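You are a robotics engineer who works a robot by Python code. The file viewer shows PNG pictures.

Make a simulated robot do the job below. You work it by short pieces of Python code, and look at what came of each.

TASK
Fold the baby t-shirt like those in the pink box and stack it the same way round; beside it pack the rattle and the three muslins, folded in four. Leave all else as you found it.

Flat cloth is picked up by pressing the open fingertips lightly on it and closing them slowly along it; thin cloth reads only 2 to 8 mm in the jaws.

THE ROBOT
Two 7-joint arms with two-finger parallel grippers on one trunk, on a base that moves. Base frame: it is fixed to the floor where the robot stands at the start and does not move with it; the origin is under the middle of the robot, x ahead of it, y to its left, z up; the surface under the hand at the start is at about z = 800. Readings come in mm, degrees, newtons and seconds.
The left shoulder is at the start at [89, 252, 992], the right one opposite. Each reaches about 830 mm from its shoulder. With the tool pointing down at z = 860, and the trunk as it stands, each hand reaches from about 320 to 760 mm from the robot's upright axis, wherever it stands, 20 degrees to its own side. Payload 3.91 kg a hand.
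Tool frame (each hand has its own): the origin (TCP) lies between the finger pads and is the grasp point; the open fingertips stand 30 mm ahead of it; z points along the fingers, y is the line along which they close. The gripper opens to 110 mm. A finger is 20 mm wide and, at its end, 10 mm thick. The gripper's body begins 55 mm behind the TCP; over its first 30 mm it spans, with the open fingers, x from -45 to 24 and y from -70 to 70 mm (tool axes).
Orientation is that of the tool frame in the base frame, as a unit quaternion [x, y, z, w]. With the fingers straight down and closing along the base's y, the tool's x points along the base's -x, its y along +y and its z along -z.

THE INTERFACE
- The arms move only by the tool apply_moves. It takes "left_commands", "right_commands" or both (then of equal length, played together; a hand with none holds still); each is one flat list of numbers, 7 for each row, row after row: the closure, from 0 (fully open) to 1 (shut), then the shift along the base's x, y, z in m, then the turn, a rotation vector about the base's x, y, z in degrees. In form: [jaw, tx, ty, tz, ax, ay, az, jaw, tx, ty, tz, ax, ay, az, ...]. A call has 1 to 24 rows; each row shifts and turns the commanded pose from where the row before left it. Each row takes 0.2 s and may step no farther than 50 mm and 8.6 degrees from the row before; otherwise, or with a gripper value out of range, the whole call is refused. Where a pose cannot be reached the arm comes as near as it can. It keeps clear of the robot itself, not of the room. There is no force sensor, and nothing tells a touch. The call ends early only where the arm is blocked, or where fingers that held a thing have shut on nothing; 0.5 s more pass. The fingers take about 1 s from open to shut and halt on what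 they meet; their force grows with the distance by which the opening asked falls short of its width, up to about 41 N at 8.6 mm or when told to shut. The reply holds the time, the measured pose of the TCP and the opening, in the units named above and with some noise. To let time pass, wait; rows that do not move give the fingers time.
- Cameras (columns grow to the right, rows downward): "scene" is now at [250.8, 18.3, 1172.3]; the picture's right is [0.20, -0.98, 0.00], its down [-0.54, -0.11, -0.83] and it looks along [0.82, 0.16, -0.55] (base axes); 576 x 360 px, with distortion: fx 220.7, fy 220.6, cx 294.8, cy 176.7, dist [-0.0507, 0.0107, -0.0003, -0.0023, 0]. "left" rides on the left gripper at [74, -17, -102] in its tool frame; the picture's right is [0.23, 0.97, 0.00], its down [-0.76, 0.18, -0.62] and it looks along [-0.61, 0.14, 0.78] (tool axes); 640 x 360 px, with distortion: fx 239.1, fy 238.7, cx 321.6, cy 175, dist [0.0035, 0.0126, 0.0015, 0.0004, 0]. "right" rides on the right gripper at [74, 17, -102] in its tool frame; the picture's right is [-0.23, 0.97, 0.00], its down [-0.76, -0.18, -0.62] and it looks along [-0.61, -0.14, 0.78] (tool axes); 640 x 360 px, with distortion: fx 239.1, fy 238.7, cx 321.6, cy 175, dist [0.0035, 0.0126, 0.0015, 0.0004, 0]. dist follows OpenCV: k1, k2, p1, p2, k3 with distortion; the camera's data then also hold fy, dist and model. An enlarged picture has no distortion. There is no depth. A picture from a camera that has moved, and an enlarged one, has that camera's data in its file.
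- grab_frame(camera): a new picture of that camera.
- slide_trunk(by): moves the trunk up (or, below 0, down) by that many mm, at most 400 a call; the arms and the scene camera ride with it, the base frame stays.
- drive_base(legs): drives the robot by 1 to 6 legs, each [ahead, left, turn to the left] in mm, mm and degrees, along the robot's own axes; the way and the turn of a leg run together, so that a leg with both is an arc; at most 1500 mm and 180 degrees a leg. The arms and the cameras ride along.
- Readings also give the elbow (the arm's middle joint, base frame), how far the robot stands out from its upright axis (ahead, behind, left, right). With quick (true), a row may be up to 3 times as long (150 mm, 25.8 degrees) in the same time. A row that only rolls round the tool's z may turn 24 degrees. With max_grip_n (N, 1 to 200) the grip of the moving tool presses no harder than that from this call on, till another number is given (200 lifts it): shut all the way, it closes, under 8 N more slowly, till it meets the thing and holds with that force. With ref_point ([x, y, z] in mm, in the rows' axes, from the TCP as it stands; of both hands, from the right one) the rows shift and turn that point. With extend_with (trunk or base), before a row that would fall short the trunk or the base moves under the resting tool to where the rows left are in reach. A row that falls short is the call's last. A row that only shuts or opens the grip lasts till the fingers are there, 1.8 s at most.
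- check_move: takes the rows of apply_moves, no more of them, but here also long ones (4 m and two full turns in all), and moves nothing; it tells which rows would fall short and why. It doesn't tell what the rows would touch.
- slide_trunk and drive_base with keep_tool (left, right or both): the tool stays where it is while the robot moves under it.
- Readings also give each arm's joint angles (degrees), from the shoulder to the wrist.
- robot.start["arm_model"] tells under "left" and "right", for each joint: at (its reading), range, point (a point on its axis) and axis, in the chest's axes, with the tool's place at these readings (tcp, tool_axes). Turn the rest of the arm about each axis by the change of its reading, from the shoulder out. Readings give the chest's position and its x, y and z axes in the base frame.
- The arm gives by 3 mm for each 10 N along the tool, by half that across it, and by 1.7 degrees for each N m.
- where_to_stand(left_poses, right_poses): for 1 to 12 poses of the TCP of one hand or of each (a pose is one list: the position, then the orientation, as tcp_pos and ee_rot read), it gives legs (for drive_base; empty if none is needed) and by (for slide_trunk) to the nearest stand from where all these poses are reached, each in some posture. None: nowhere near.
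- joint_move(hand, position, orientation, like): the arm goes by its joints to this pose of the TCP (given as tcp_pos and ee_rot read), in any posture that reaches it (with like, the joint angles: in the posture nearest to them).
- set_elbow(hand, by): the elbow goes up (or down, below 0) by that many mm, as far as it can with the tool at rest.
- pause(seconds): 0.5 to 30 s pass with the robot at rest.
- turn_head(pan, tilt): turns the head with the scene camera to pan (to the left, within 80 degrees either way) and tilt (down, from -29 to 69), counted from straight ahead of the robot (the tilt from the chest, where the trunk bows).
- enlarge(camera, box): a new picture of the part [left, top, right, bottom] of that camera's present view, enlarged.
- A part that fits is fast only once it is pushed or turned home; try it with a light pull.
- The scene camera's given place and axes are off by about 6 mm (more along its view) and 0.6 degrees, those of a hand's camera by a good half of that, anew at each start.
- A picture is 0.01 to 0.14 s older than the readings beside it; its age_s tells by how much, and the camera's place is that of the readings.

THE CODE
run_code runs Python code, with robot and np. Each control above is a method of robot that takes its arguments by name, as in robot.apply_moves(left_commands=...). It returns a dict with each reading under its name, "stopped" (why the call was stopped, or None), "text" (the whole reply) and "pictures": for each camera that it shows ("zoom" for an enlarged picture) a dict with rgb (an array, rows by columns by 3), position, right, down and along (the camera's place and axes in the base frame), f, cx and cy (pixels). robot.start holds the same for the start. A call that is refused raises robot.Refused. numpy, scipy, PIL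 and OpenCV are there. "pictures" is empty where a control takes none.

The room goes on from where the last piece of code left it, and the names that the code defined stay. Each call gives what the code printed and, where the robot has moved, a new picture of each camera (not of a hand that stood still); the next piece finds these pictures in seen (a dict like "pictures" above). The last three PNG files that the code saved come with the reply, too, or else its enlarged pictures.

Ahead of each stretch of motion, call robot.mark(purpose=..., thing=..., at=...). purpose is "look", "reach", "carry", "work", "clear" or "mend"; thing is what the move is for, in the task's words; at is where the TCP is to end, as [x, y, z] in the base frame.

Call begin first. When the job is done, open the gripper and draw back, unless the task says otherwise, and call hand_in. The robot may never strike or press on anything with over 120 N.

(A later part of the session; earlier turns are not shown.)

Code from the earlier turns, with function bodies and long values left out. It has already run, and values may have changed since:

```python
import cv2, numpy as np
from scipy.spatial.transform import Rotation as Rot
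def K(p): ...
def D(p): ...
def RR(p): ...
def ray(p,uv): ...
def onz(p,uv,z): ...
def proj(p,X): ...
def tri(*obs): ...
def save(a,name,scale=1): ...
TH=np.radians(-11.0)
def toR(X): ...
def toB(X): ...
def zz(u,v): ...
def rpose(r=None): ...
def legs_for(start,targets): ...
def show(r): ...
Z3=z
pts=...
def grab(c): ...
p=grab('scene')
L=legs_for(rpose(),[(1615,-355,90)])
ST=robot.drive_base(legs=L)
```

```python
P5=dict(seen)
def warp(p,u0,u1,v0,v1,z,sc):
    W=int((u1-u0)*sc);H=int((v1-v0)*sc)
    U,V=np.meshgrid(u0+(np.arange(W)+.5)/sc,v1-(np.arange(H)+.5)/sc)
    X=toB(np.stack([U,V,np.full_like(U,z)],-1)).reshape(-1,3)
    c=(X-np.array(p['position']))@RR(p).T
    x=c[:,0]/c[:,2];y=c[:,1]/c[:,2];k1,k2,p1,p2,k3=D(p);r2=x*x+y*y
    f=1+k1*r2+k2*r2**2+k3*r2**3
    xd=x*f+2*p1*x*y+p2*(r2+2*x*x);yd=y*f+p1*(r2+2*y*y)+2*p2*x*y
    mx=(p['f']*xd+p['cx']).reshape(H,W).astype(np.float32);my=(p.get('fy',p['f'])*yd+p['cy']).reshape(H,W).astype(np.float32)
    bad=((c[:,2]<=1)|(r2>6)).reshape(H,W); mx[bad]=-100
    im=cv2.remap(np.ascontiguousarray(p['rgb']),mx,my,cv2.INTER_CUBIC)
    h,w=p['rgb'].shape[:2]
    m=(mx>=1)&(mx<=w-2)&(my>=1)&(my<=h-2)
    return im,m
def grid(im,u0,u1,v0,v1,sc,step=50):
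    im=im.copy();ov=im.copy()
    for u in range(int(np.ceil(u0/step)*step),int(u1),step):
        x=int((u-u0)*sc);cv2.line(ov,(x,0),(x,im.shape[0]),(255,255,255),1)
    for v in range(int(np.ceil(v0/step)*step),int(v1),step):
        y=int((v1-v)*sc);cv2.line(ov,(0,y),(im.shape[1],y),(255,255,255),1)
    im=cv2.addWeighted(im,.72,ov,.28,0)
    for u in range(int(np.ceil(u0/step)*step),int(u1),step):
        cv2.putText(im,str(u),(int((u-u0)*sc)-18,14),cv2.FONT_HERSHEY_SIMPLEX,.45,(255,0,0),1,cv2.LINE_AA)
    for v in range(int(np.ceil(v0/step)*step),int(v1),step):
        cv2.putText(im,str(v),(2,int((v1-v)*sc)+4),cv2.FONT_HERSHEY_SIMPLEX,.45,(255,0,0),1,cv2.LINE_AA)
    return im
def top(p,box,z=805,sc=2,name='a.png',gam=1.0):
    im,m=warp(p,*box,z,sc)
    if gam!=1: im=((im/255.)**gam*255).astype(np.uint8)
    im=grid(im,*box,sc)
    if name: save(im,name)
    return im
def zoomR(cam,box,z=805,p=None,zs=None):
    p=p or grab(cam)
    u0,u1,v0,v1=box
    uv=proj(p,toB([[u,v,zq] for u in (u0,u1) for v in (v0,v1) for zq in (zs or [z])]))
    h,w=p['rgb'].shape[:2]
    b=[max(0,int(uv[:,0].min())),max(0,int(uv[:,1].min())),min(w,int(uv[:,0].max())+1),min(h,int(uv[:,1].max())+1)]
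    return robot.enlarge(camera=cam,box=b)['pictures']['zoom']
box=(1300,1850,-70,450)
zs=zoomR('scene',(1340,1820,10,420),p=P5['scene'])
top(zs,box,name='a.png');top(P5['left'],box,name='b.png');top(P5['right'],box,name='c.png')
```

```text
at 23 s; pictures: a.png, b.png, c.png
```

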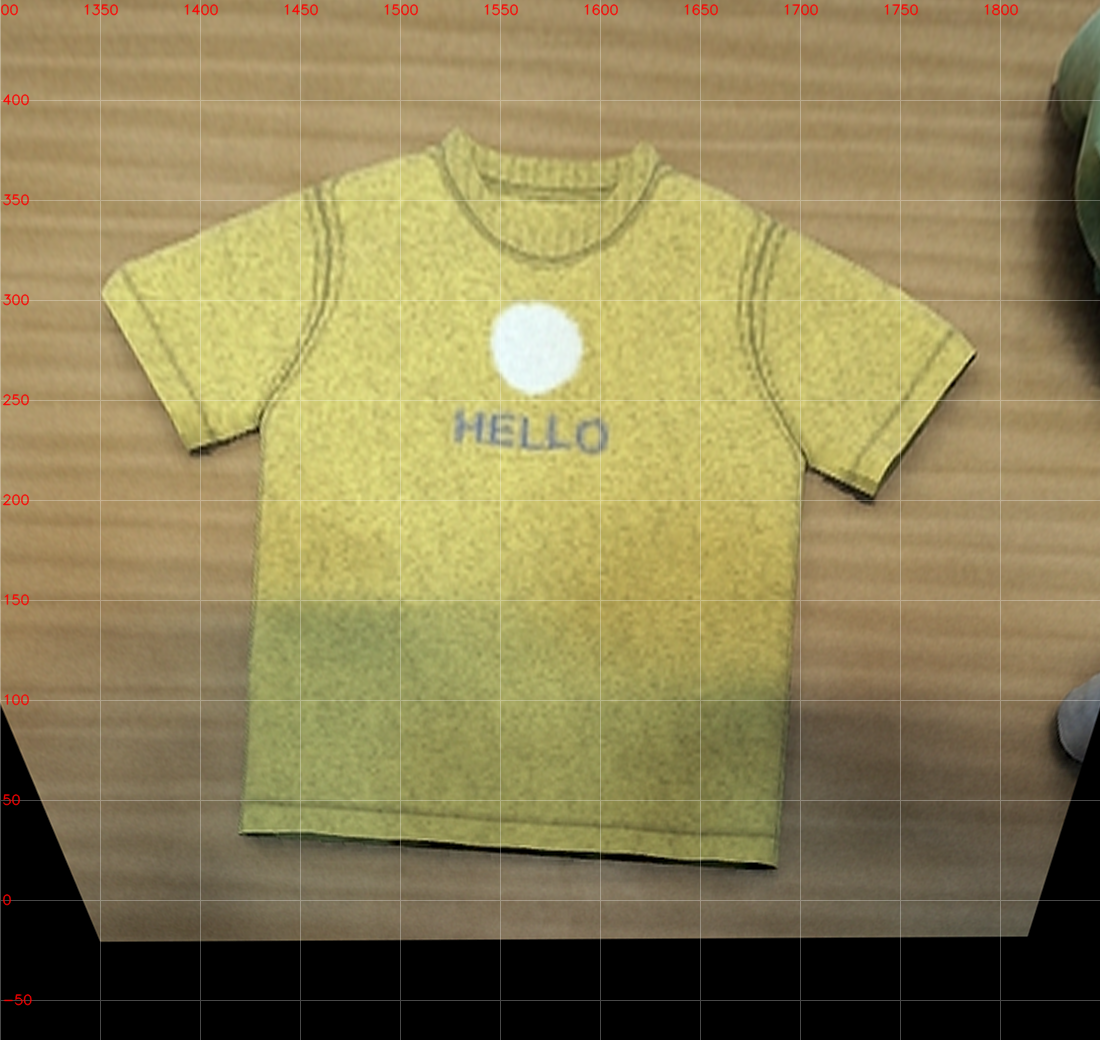

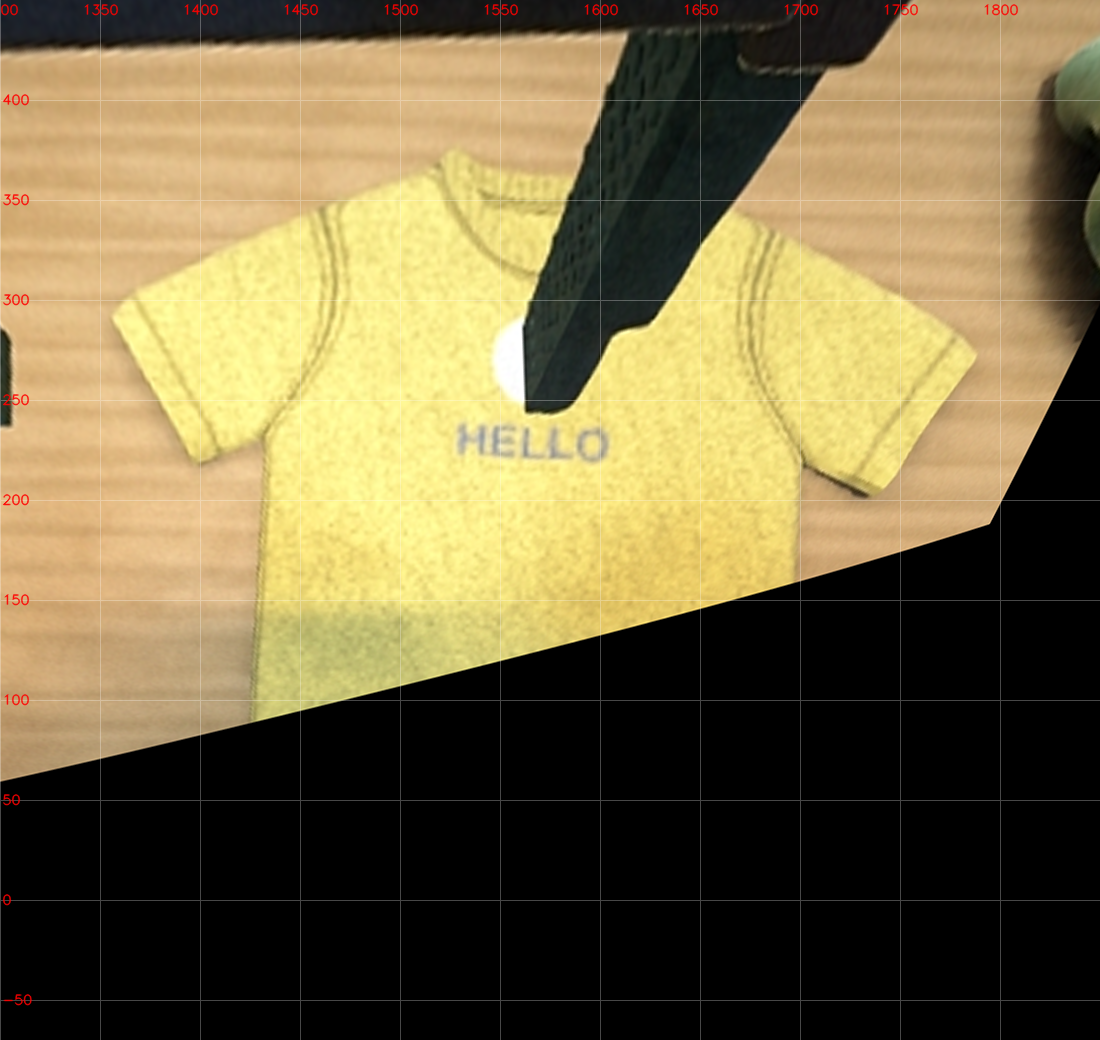

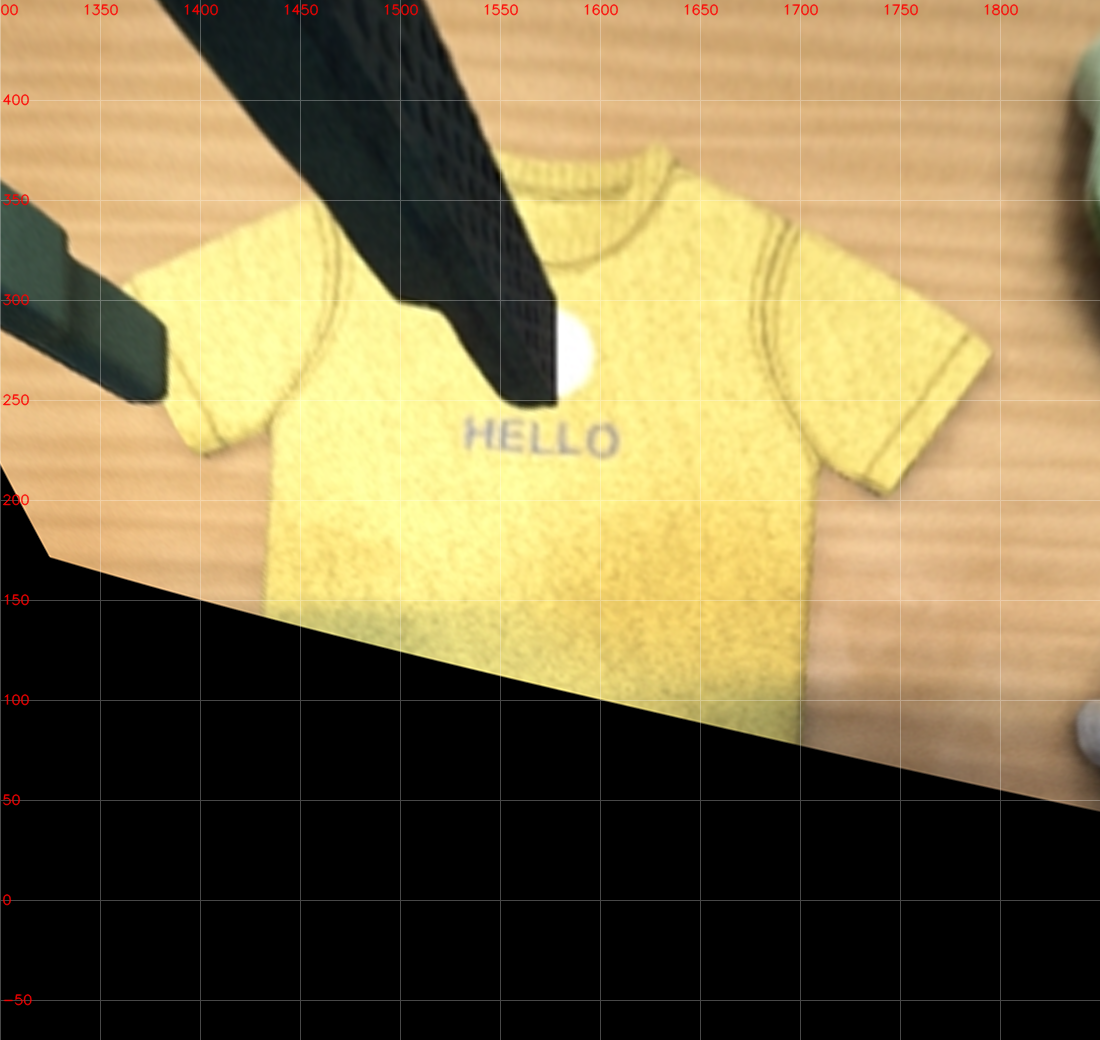

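```python
from scipy.interpolate import PchipInterpolator, CubicSpline
from scipy.spatial.transform import Slerp
RB=Rot.from_euler('z',TH)   # room -> base
def ori(az,tu=0,tv=0):
    """tool down, camera side at azimuth az (room); fingers lean toward +u by tu, +v by tv (deg)"""
    a=np.radians(az); x=np.array([np.cos(a),np.sin(a),0]); z=np.array([0,0,-1.]); y=np.cross(z,x)
    return Rot.from_rotvec(np.radians([tv,-tu,0]))*Rot.from_matrix(np.c_[x,y,z])
def cur(h,r=None):
    r=r or ST
    R=RB.inv()*Rot.from_quat(r[h+'_ee_rot']); tcp=toR(r[h+'_tcp_pos'])
    return tcp+R.apply([0,0,30]),R
def par(R,near=0):
    z=R.apply([0,0,1]); ax=np.cross([0,0,-1],z); n=np.linalg.norm(ax)
    ang=np.arctan2(n,-z[2]); rv=ax/n*ang if n>1e-9 else np.zeros(3)
    x=(Rot.from_rotvec(rv).inv()*R).apply([1,0,0]); az=np.degrees(np.arctan2(x[1],x[0]))
    az=(az-near+180)%360-180+near
    return np.array([az,-np.degrees(rv[1]),np.degrees(rv[0])])
AZ={'left':-90.,'right':270.}
JAW={'left':110.,'right':110.}
def state(h):
    tip,R=cur(h); q=par(R,AZ[h]); return np.r_[tip,q,JAW[h]]
# a key is [u,v,z(fingertip),az,tu,tv,opening]
def rows_from(seq):
    out=[]
    for a,b in zip(seq[:-1],seq[1:]):
        Ra,Rb=ori(*a[3:6]),ori(*b[3:6])
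        d=toB((b[:3]-Rb.apply([0,0,30]))-(a[:3]-Ra.apply([0,0,30])))/1000
        rv=RB.apply((Rb*Ra.inv()).as_rotvec(degrees=True))
        out.append([float(np.clip(1-b[6]/110,0,1)),*d,*rv])
    return np.array(out)
def check(L=None,R=None,full=False):
    kw={}
    for h,k in (('left',L),('right',R)):
        if k is not None: kw[h+'_commands']=rows_from([state(h)]+[np.array(x,float) for x in k]).ravel().tolist()
    r=robot.check_move(**kw); print(r['text'][:1500]); return r
print(state('left'),state('right'))
Lk=[[1455,335,860,0,0,0,40],[1455,335,802,0,0,0,40],[1455,280,1000,0,0,20,0],[1520,220,1130,-10,0,35,0],[1700,290,1130,-80,35,5,0],[1600,290,1030,-85,35,0,0],[1450,285,830,-90,30,0,0]]
Rk=[[1692,320,860,180,0,0,40],[1692,320,802,180,0,0,40],[1692,270,1000,180,0,20,0],[1752,180,1130,170,0,35,0],[1740,56,1130,100,35,5,0],[1620,54,1030,95,35,0,0],[1450,48,830,90,30,0,0]]
r=check(Lk,Rk)
print(r.keys())
```

```text
[1468.4   165.24  978.3   -89.23    0.36   -0.29  110.  ] [1697.19  140.62 1028.2   270.29   -0.34    0.13  110.  ]
left hand would fall short: row 5 (row 5: the arm is stretched; short by 14.0 mm and 5.0 degrees; another posture of the arm reaches the last pose; with extend_with the robot looks for a place from which the rows are in reach)
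right hand would fall short: row 5, 6, 7 (row 5: the arm would meet the robot's body; short by 96.0 mm and 61.0 degrees; no clear posture reaches the last pose from here; it does with the base 0.0 mm ahead and 100.0 to the left and the trunk moved by 150.0; with extend_with the robot looks for a place from which the rows are in reach)
dict_keys(['stopped', 'text', 'left hand would fall short', 'right hand would fall short', 'pictures'])
at 23 s; pictures: scene
```

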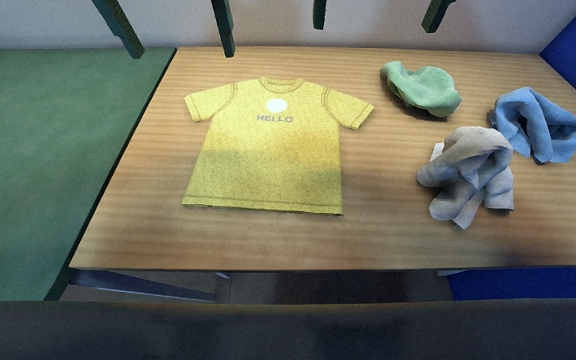

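```python
from scipy.interpolate import CubicHermiteSpline
def path(h,keys,N):
    s0=state(h)
    t=[0];Y=[s0]
    for n,k in keys:
        k=np.array([Y[-1][i] if x is None else x for i,x in enumerate(k)],float); t.append(n);Y.append(k)
    if t[-1]<N: t.append(N);Y.append(Y[-1])
    t=np.array(t,float);Y=np.array(Y)
    d=PchipInterpolator(t,Y).derivative()(t); d[0]*=0.5; d[-1]*=0.3
    return CubicHermiteSpline(t,Y,d)(np.arange(N+1))
def build(L=None,R=None):
    N=int(max([k[-1][0] for k in (L,R) if k])); out={};seqs={}
    for h,k in (('left',L),('right',R)):
        if k:
            seq=path(h,k,N); rw=rows_from(seq); out[h]=rw; seqs[h]=seq
    return N,out,seqs
def limits(out):
    return {h:(round(float(np.linalg.norm(rw[:,1:4],axis=1).max()*1000),1),round(float(np.linalg.norm(rw[:,4:],axis=1).max()),1)) for h,rw in out.items()}
def go(L=None,R=None,dry=False,force=False,quiet=False,**kw):
    global ST
    N,out,seqs=build(L,R); lim=limits(out)
    ok=all(a<=49.5 and b<=8.5 for a,b in lim.values()) or kw.get('quick')
    cmds={h+'_commands':rw.ravel().tolist() for h,rw in out.items()}
    if N<=24:
        c=robot.check_move(**cmds); short=any('fall short' in k and c[k] and 'row' in str(c[k]) for k in c if k not in('text','pictures','stopped'))
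    else: c={'text':'too many rows'};short=True
    if dry or not ok or (short and not force):
        print('NOT MOVED',N,lim,c['text'][:900]); 
        if not dry: raise RuntimeError('path refused by my check')
        return None
    r=robot.apply_moves(**cmds,**kw); ST=r
    for h in out: AZ[h]=seqs[h][-1][3]; JAW[h]=seqs[h][-1][6]
    if not quiet: rep()
    if r['stopped']: print('STOPPED',r['stopped'])
    return r
def rep():
    print('t',ST['time_s'],'stopped',ST['stopped'],'base',rpose(),ST['trunk travel left (down, up)'])
    for h in ('left','right'): print('  ',h,np.round(state(h)[:6],1),'w',ST[h+'_grip_width'],'j',np.round(ST[h+'_joint angles']))
def mark(purpose,thing,tip):
    robot.mark(purpose=purpose,thing=thing,at=[round(float(x),1) for x in toB(np.array(tip[:3],float)+[0,0,30])])
Lk=[[1457,324,860,0,0,0,38],[1457,324,802,0,0,0,38],[1462,300,950,0,0,15,0],[1470,330,1130,0,0,40,0],[1470,250,1060,0,0,35,0],[1470,120,920,0,0,25,0],[1470,45,815,0,0,20,0]]
Rk=[[1692,308,860,180,0,0,38],[1692,308,802,180,0,0,38],[1696,290,950,180,0,15,0],[1702,330,1130,180,0,40,0],[1702,250,1060,180,0,35,0],[1702,120,920,180,0,25,0],[1702,45,815,180,0,20,0]]
r=check(Lk,Rk);print({k:v for k,v in r.items() if k!='pictures'})
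go(L=[(11,[1457,315,880,-15,0,0,45]),(15,[1457,324,822,0,0,0,38])],R=[(11,[1692,298,890,195,0,0,45]),(15,[1692,308,822,180,0,0,38])],dry=True)
```

```text
every row is in reach
{'stopped': None, 'text': 'every row is in reach', 'every row is in reach': ''}
NOT MOVED 15 {'left': (19.5, 7.8), 'right': (22.5, 8.0)} every row is in reach
at 23 s; pictures: scene
```

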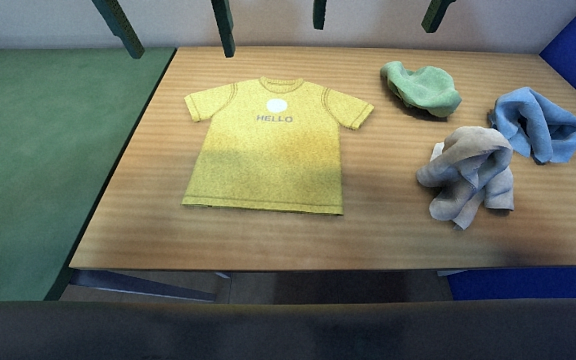

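```python
mark('reach','baby t-shirt',[1457,324,822])
go(L=[(11,[1457,315,880,-15,0,0,45]),(15,[1457,324,822,0,0,0,38])],R=[(11,[1692,298,890,195,0,0,45]),(15,[1692,308,822,180,0,0,38])])
```

```text
t 26.1 stopped None base [1612.04 -350.75   90.2 ] [-251.0, 263.0]
   left [1456.6  323.4  821.9   -0.1   -0.2   -0.2] w 37.0 j [ 139.   15. -109.   54.  -70.   85.  -54.]
   right [1692.   307.9  821.8  180.3    0.    -0.1] w 37.0 j [ 139.    9. -108.   55.  -70.   85.  -47.]
at 26 s; pictures: scene, right, left
```

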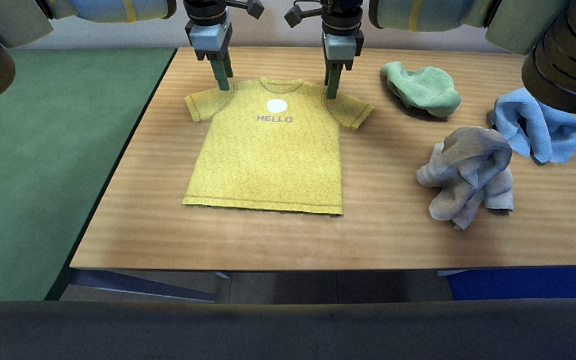

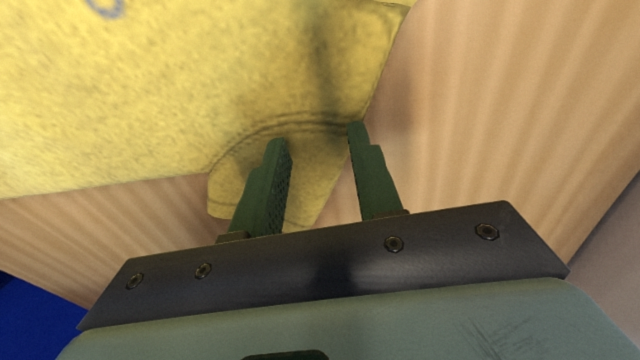

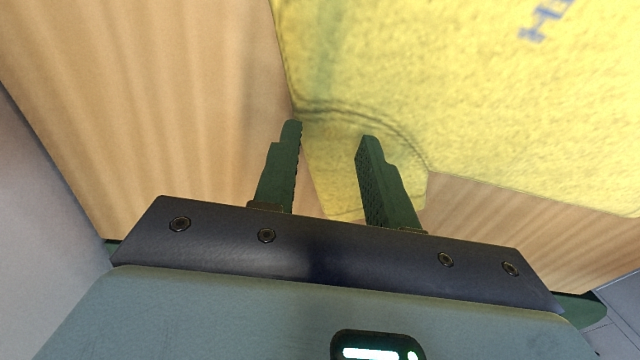

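```python
def feet(key):
    R=ori(*key[3:6]);w=key[6]/2
    return [np.array(key[:3])+R.apply([[-10,s*w,0],[10,s*w,0],[10,s*(w+10),0],[-10,s*(w+10),0]]) for s in (1,-1)]
def overlay(p,keys,sc=2):
    im=cv2.resize(np.ascontiguousarray(p['rgb']),None,fx=sc,fy=sc,interpolation=cv2.INTER_CUBIC)
    for k,col in zip(keys,[(255,0,0),(0,0,255),(255,0,255),(0,255,255)]):
        for f in feet(k): cv2.polylines(im,[((proj(p,toB(f))+.5)*sc).astype(np.int32)],True,col,1,cv2.LINE_AA)
    return im
def topk(p,box,keys,z=805,sc=3,step=25):
    im,m=warp(p,*box,z,sc); im=grid(im,*box,sc,step)
    for k in keys:
        for f in feet(k): cv2.polylines(im,[np.c_[(f[:,0]-box[0])*sc,(box[3]-f[:,1])*sc].astype(np.int32)],True,(255,0,0),1,cv2.LINE_AA)
    return im
kl=state('left');kr=state('right');kl2=kl.copy();kl2[2]=805;kr2=kr.copy();kr2[2]=805
save(np.vstack([overlay(seen['left'],[kl2,kl])[100:500,300:1000],overlay(seen['right'],[kr2,kr])[100:500,300:1000]]),'a.png')
save(np.hstack([topk(seen['left'],(1380,1580,220,400),[kl]),topk(seen['right'],(1580,1780,220,400),[kr])]),'b.png')
print(toR(tri((seen['left'],(428,171)),(P5['left'],(338,124)))[0]),tri((seen['left'],(428,171)),(P5['left'],(338,124)))[1])
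print(toR(tri((seen['right'],(208,173)),(P5['right'],(323,110)))[0]),tri((seen['right'],(208,173)),(P5['right'],(323,110)))[1])
```

```text
[1431.61  232.15  803.26] [3.7 3.7]
[1709.69  215.08  809.24] [0.7 0.7]
at 26 s; pictures: a.png, b.png
```

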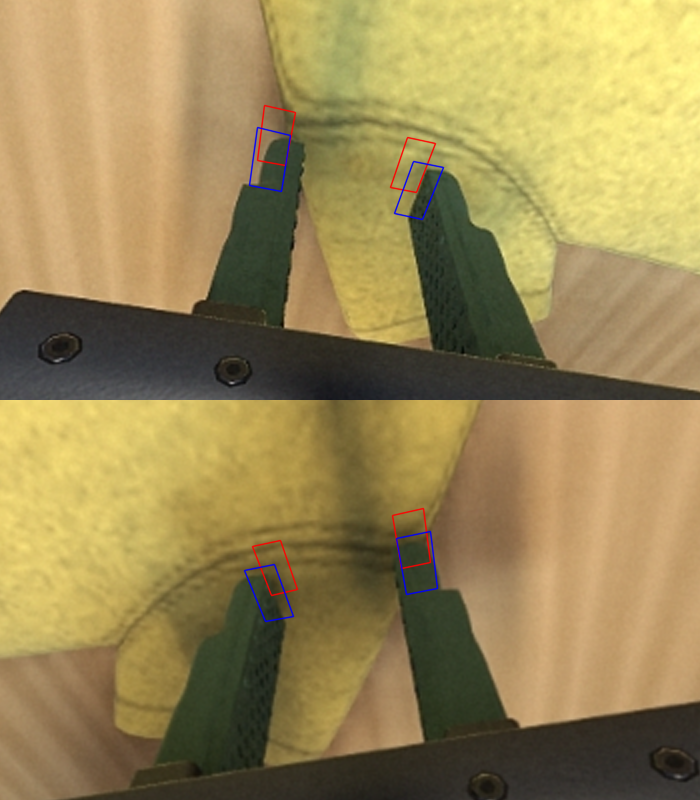

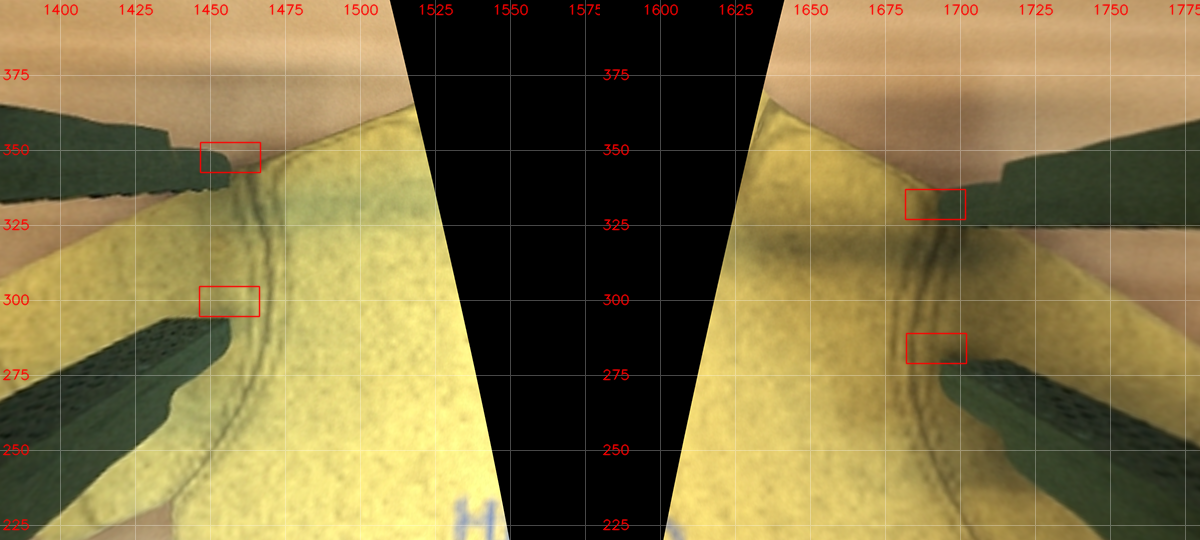

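```python
mark('reach','baby t-shirt',[1457,320,800])
go(L=[(3,[1457,320,800,0,0,0,38])],R=[(3,[1692,307,800,180,0,0,38])])
print(ST['text'][:700])
```

```text
t 27.1 stopped None base [1612.04 -350.75   90.2 ] [-251.0, 263.0]
   left [1457.6  320.   800.8    0.1    0.1    0.2] w 37.0 j [ 138.   16. -110.   57.  -72.   83.  -52.]
   right [1691.5  306.9  806.8  179.6   -0.2    0.2] w 37.0 j [ 138.    9. -108.   56.  -71.   83.  -45.]
time_s: 27.1
left_tcp_pos: [1491.8, 35.9, 830.8]
left_ee_rot: [0.995, -0.095, 0.001, -0.002]
left_grip_width: 37.0
left_joint angles: [137.8, 15.9, -109.6, 56.8, -71.6, 82.6, -52.5]
left_elbow: [1280.9, -188.0, 1048.9]
right_tcp_pos: [1719.1, -21.6, 836.8]
right_ee_rot: [0.099, 0.995, 0.002, -0.002]
right_grip_width: 37.0
right_joint angles: [138.1, 9.1, -108.4, 56.2, -70.9, 83.0, -45.3]
right_elbow: [1865.0, -293.0, 1052.9]
left joints allow a turn about the tool's z of: [120.0, -230.0]
right joints allow a turn about the tool's z of: [230.0, -120.0]
trunk travel left (down, up): [-251.0, 263.0]
robot x, y, heading: [1515.5, -651.9, 79.2]
stands out: [730.0, 320.0, 390.0, 360.0]
chest posit
at 27 s; pictures: scene, right, left
```

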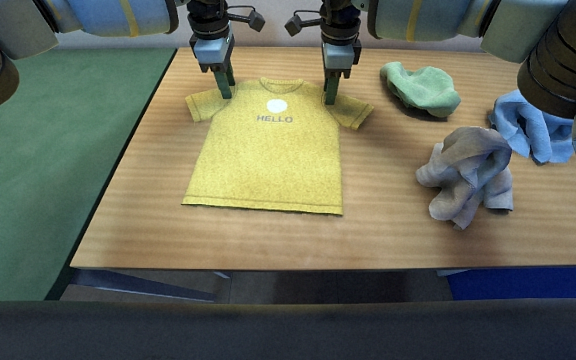

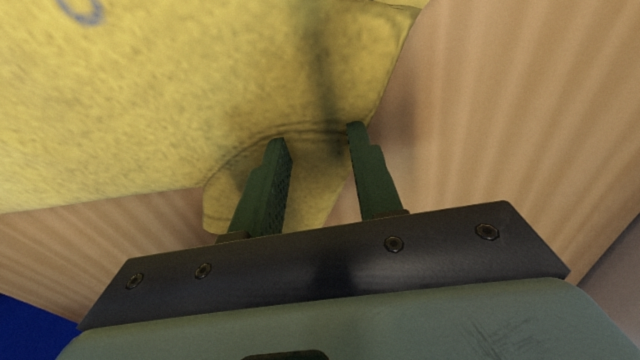

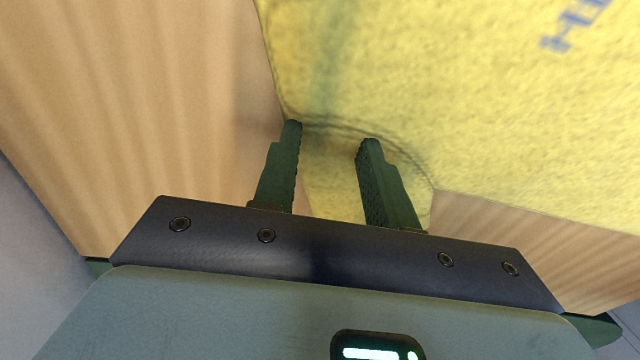

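```python
mark('reach','baby t-shirt',[1457,320,800])
c0=1-38/110
ST=robot.apply_moves(left_commands=[c0,0,0,-0.0015,0,0,0],right_commands=[c0,0,0,0.004,0,0,0]);rep()
def pinch(hands,n=7,**kw):
    global ST
    cm={}
    for h in hands:
        c0=1-JAW[h]/110
        cm[h+'_commands']=sum([[float(c),0,0,0,0,0,0] for c in np.linspace(c0,1,n+1)[1:]],[])
        JAW[h]=0.
    ST=robot.apply_moves(**cm,**kw);rep()
if state('right')[2]<808:
    pinch(['left','right'],n=6)
```

```text
t 27.8 stopped None base [1612.04 -350.75   90.2 ] [-251.0, 263.0]
   left [1457.1  320.1  800.     0.1    0.1    0.2] w 37.0 j [ 138.   16. -110.   57.  -72.   83.  -52.]
   right [1691.5  306.9  807.   179.6   -0.1    0.1] w 37.0 j [ 138.    9. -108.   56.  -71.   83.  -45.]
t 30.4 stopped None base [1612.04 -350.75   90.2 ] [-251.0, 263.0]
   left [1457.5  320.5  800.     0.1    0.3    0.1] w 3.1 j [ 138.   16. -109.   57.  -72.   83.  -53.]
   right [1691.2  306.6  807.2  179.7   -0.     0.3] w 3.3 j [ 138.    9. -108.   56.  -71.   83.  -45.]
at 30 s; pictures: scene, right, left
```

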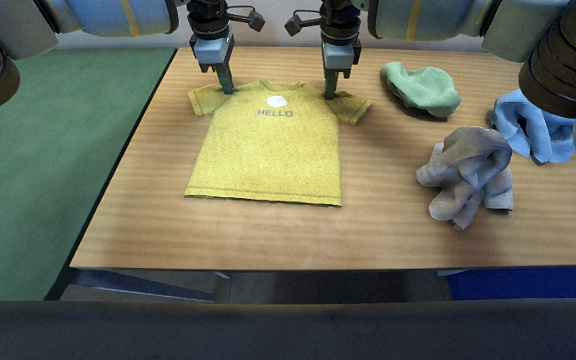

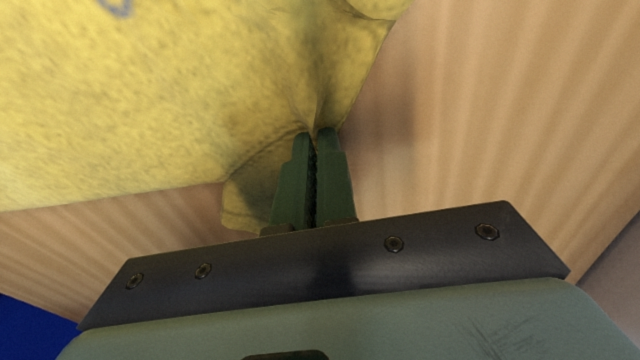

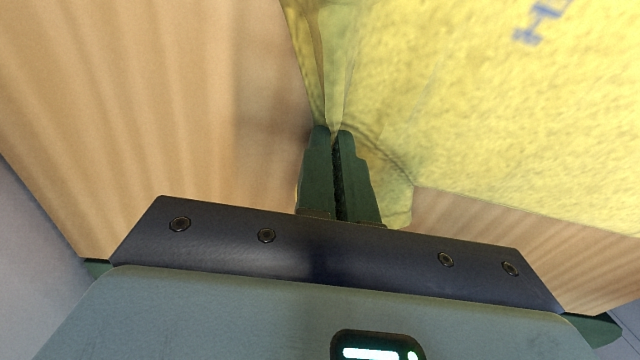

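```python
CMD={'left':np.array([1457,320,798.5,0,0,0,0.]),'right':np.array([1692,307,804,180,0,0,0.])}
def meas(h):
    tip,R=cur(h); return np.r_[tip,par(R,AZ[h]),JAW[h]]
def state(h):
    if CMD.get(h) is None: return meas(h)
    s=CMD[h].copy(); s[6]=JAW[h]; return s
def rep():
    print('t',ST['time_s'],'stopped',ST['stopped'],'base',rpose(),ST['trunk travel left (down, up)'])
    for h in ('left','right'):
        m=meas(h); print('  ',h,np.round(m[:6],1),'err',np.round((m-state(h))[:3],1),'w',ST[h+'_grip_width'],'j',np.round(ST[h+'_joint angles']))
def go(L=None,R=None,dry=False,force=False,quiet=False,**kw):
    global ST
    N,out,seqs=build(L,R); lim=limits(out)
    ok=all(a<=49.5 and b<=8.5 for a,b in lim.values()) or kw.get('quick')
    cmds={h+'_commands':rw.ravel().tolist() for h,rw in out.items()}
    if N<=24:
        c=robot.check_move(**cmds); short='every row is in reach' not in c['text']
    else: c={'text':'too many rows'};short=True
    if dry or not ok or (short and not force):
        print('NOT MOVED',N,lim,c['text'][:900]); 
        if not dry: raise RuntimeError('path refused by my check')
        return None
    r=robot.apply_moves(**cmds,**kw); ST=r
    for h in out:
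        AZ[h]=seqs[h][-1][3]; JAW[h]=seqs[h][-1][6]; CMD[h]=None if (r['stopped'] or short) else seqs[h][-1].copy()
    if not quiet or r['stopped']: rep()
    if r['stopped']: print(r['text'][:600]); raise RuntimeError('stopped: '+str(r['stopped']))
    return r
mark('work','baby t-shirt',[1468,350,1095])
go(L=[(5,[1460,312,890,0,0,8,0]),(11,[1466,335,1040,0,0,28,0]),(15,[1468.5,350,1095,0,0,35,0])],
   R=[(5,[1694,302,897,180,0,8,0]),(11,[1699,332,1047,180,0,28,0]),(15,[1701.5,350,1102,180,0,35,0])])
```

```text
t 34.0 stopped None base [1612.04 -350.75   90.2 ] [-251.0, 263.0]
   left [1468.7  350.1 1095.7    0.2    0.3   35. ] err [0.2 0.1 0.7] w 3.1 j [158.  20. -93.  64. -91.  85. -45.]
   right [1700.8  350.  1102.1  179.8    0.2   35.3] err [-0.7 -0.   0.1] w 3.3 j [158.  13. -93.  60. -91.  86. -42.]
at 34 s; pictures: scene, right, left
```

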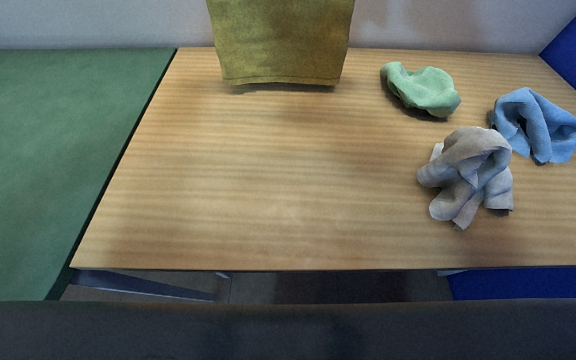

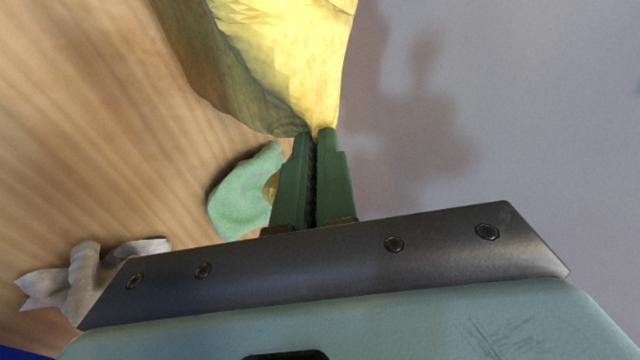

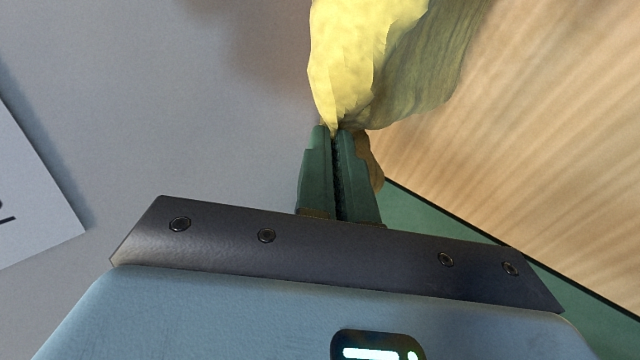

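```python
z=robot.enlarge(camera='scene',box=[190,0,380,110])['pictures']['zoom'];save(z['rgb'],'a.png',2)
for zz_ in (800,815,830): print(zz_,toR(onz(seen['scene'],(232,85),zz_)),toR(onz(seen['scene'],(337,85),zz_)))
```

```text
800 [1453.21  357.83  800.  ] [1712.81  359.41  800.  ]
815 [1460.23  336.58  815.  ] [1708.28  338.09  815.  ]
830 [1467.25  315.33  830.  ] [1703.75  316.77  830.  ]
at 36 s; pictures: a.png
```

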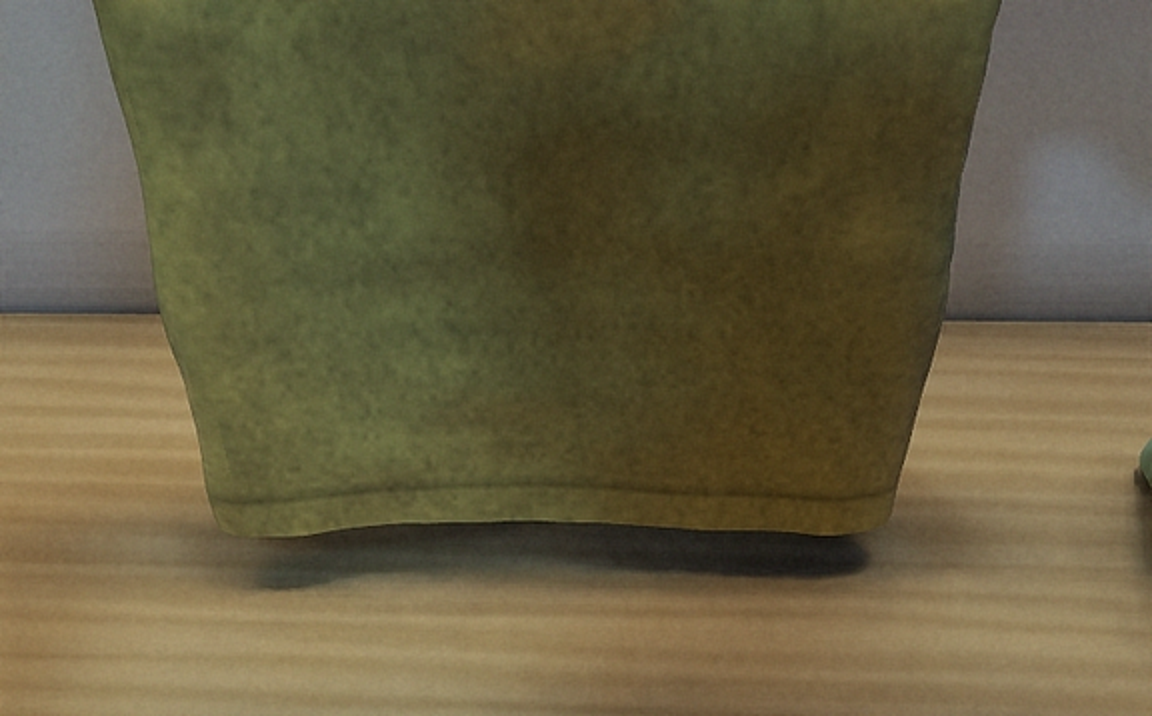

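```python
mark('work','baby t-shirt',[1468,45,814])
def both(keys,uL,uR,dz=7):
    L=[(n,[uL,v,z,0,0,tv,w]) for n,v,z,tv,w in keys]; R=[(n,[uR,v,z+dz,180,0,tv,w]) for n,v,z,tv,w in keys]
    return dict(L=L,R=R)
go(**both([(4,302,1066,35,0),(10,205,975,30,0),(16,105,876,24,0),(21,45,814,20,0)],1468,1702))
```

```text
t 40.3 stopped None base [1612.04 -350.75   90.2 ] [-251.0, 263.0]
   left [1468.6   45.4  815.1    0.3    0.2   20.4] err [0.6 0.4 1.1] w 3.1 j [ 137.   41.  -94.  144. -102.   89.   13.]
   right [1701.8   45.   821.6  179.6    0.1   20.1] err [-0.2 -0.   0.6] w 3.3 j [143.  29. -97. 139. -99.  87.  20.]
at 40 s; pictures: scene, right, left
```

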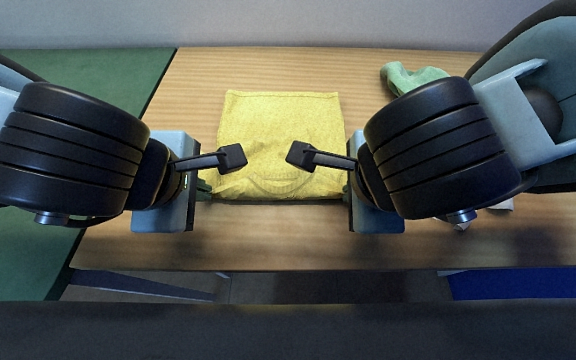

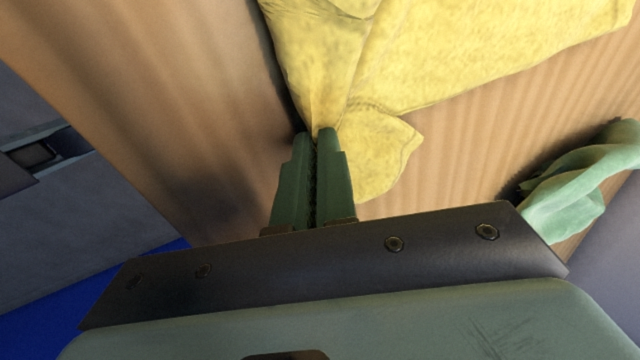

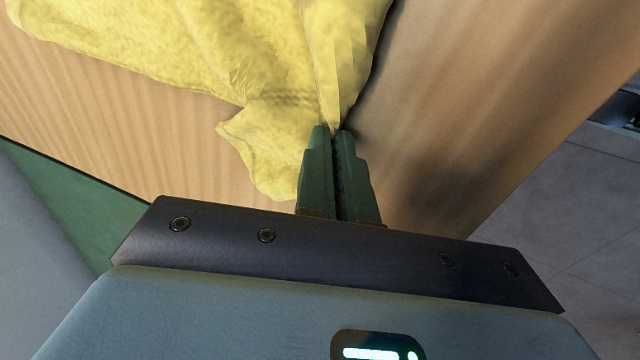

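```python
z=robot.enlarge(camera='scene',box=[190,80,375,215])['pictures']['zoom'];save(z['rgb'],'a.png',2)
z=robot.enlarge(camera='left',box=[150,0,450,210])['pictures']['zoom'];save(z['rgb'],'b.png',1.6)
z=robot.enlarge(camera='right',box=[200,0,500,210])['pictures']['zoom'];save(z['rgb'],'c.png',1.6)
```

```text
at 40 s; pictures: a.png, b.png, c.png
```

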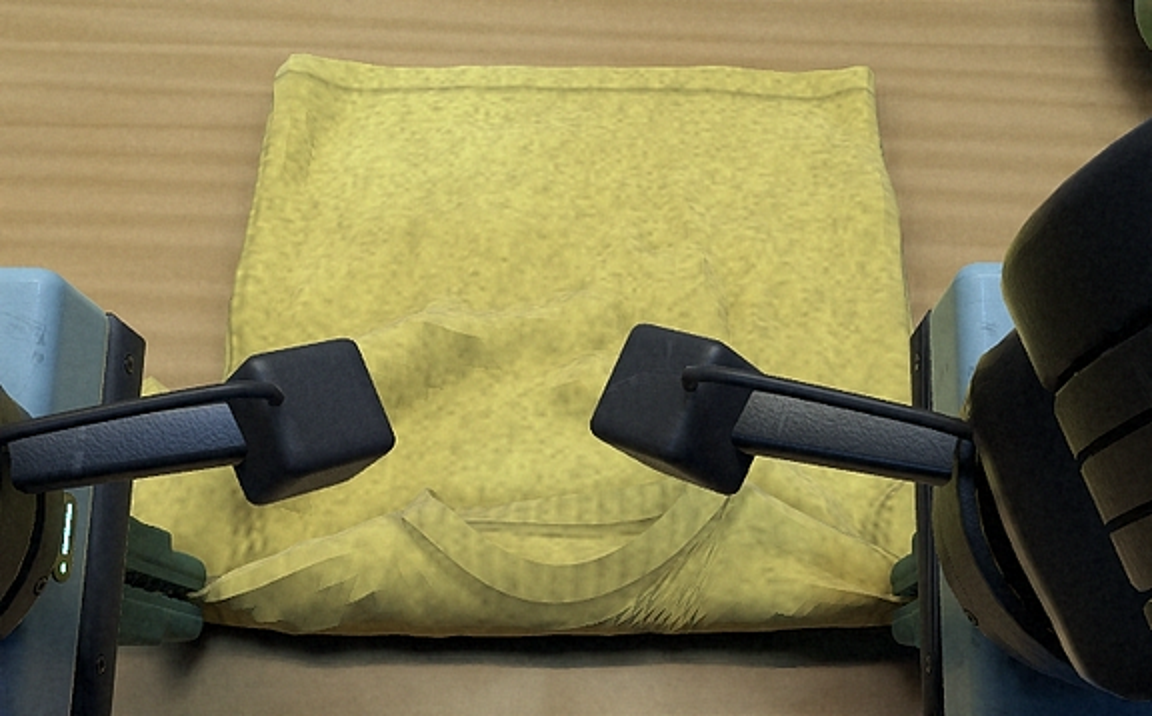

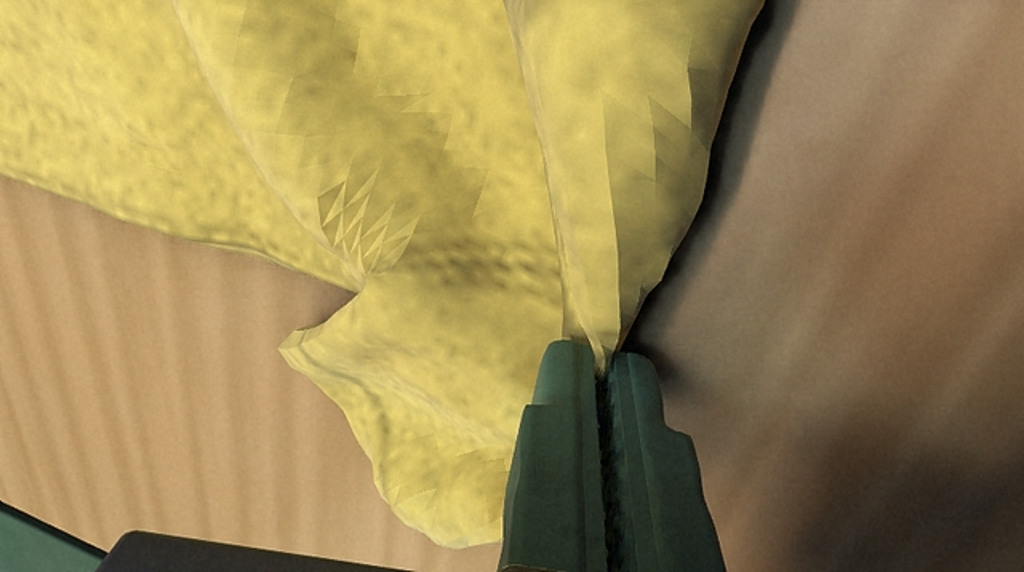

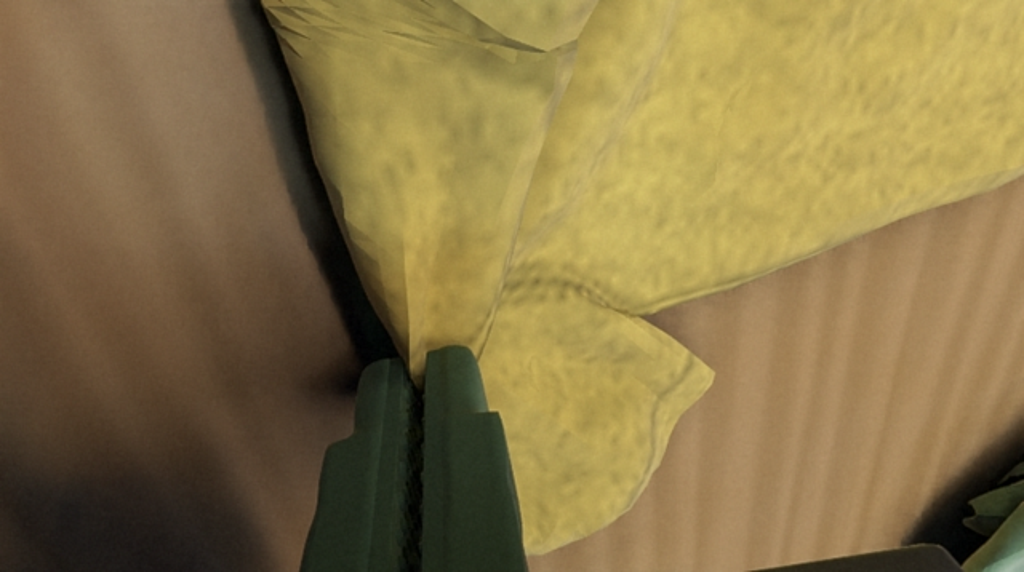

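```python
mark('clear','baby t-shirt',[1468,0,830])
go(**both([(3,44,813,18,26),(6,22,809,10,28),(9,-2,812,2,28),(12,-12,850,-2,28)],1468,1702))
```

```text
t 43.1 stopped None base [1612.04 -350.75   90.2 ] [-251.0, 263.0]
   left [1468.   -11.2  850.6    0.2    0.3   -1.6] err [-0.   0.8  0.6] w 26.0 j [140.  42. -86. 137. -72.  91.   6.]
   right [1701.6  -12.3  857.8  179.7   -0.1   -1.8] err [-0.4 -0.3  0.8] w 26.4 j [143.  31. -88. 132. -70.  88.  12.]
at 43 s; pictures: scene, right, left
```

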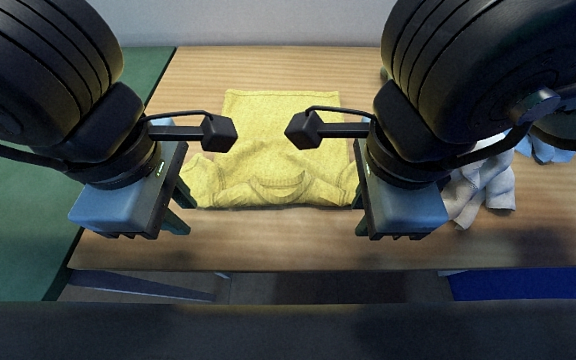

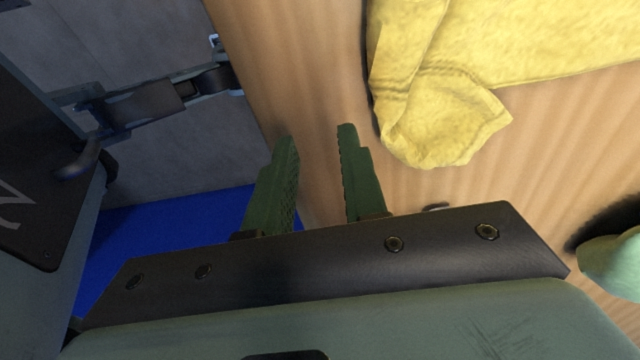

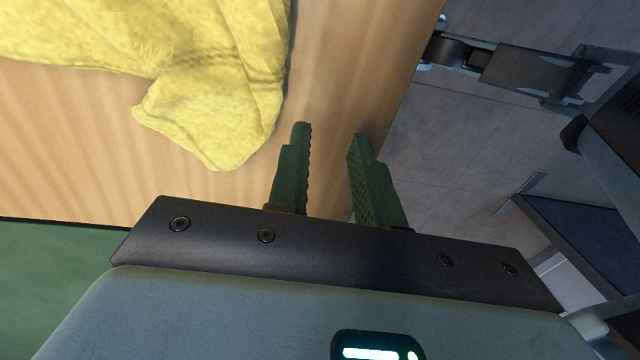

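```python
P6=dict(seen)
z=robot.enlarge(camera='scene',box=[170,80,385,225])['pictures']['zoom'];save(z['rgb'],'a.png',2.2)
box=(1350,1820,-40,350)
top(z,box,z=808,sc=2.6,name='b.png')
save(np.hstack([topk(P6['left'],(1350,1580,-20,220),[],z=802,sc=2.6),topk(P6['right'],(1590,1820,-20,220),[],z=809,sc=2.6)]),'c.png')
```

```text
at 43 s; pictures: a.png, b.png, c.png
```

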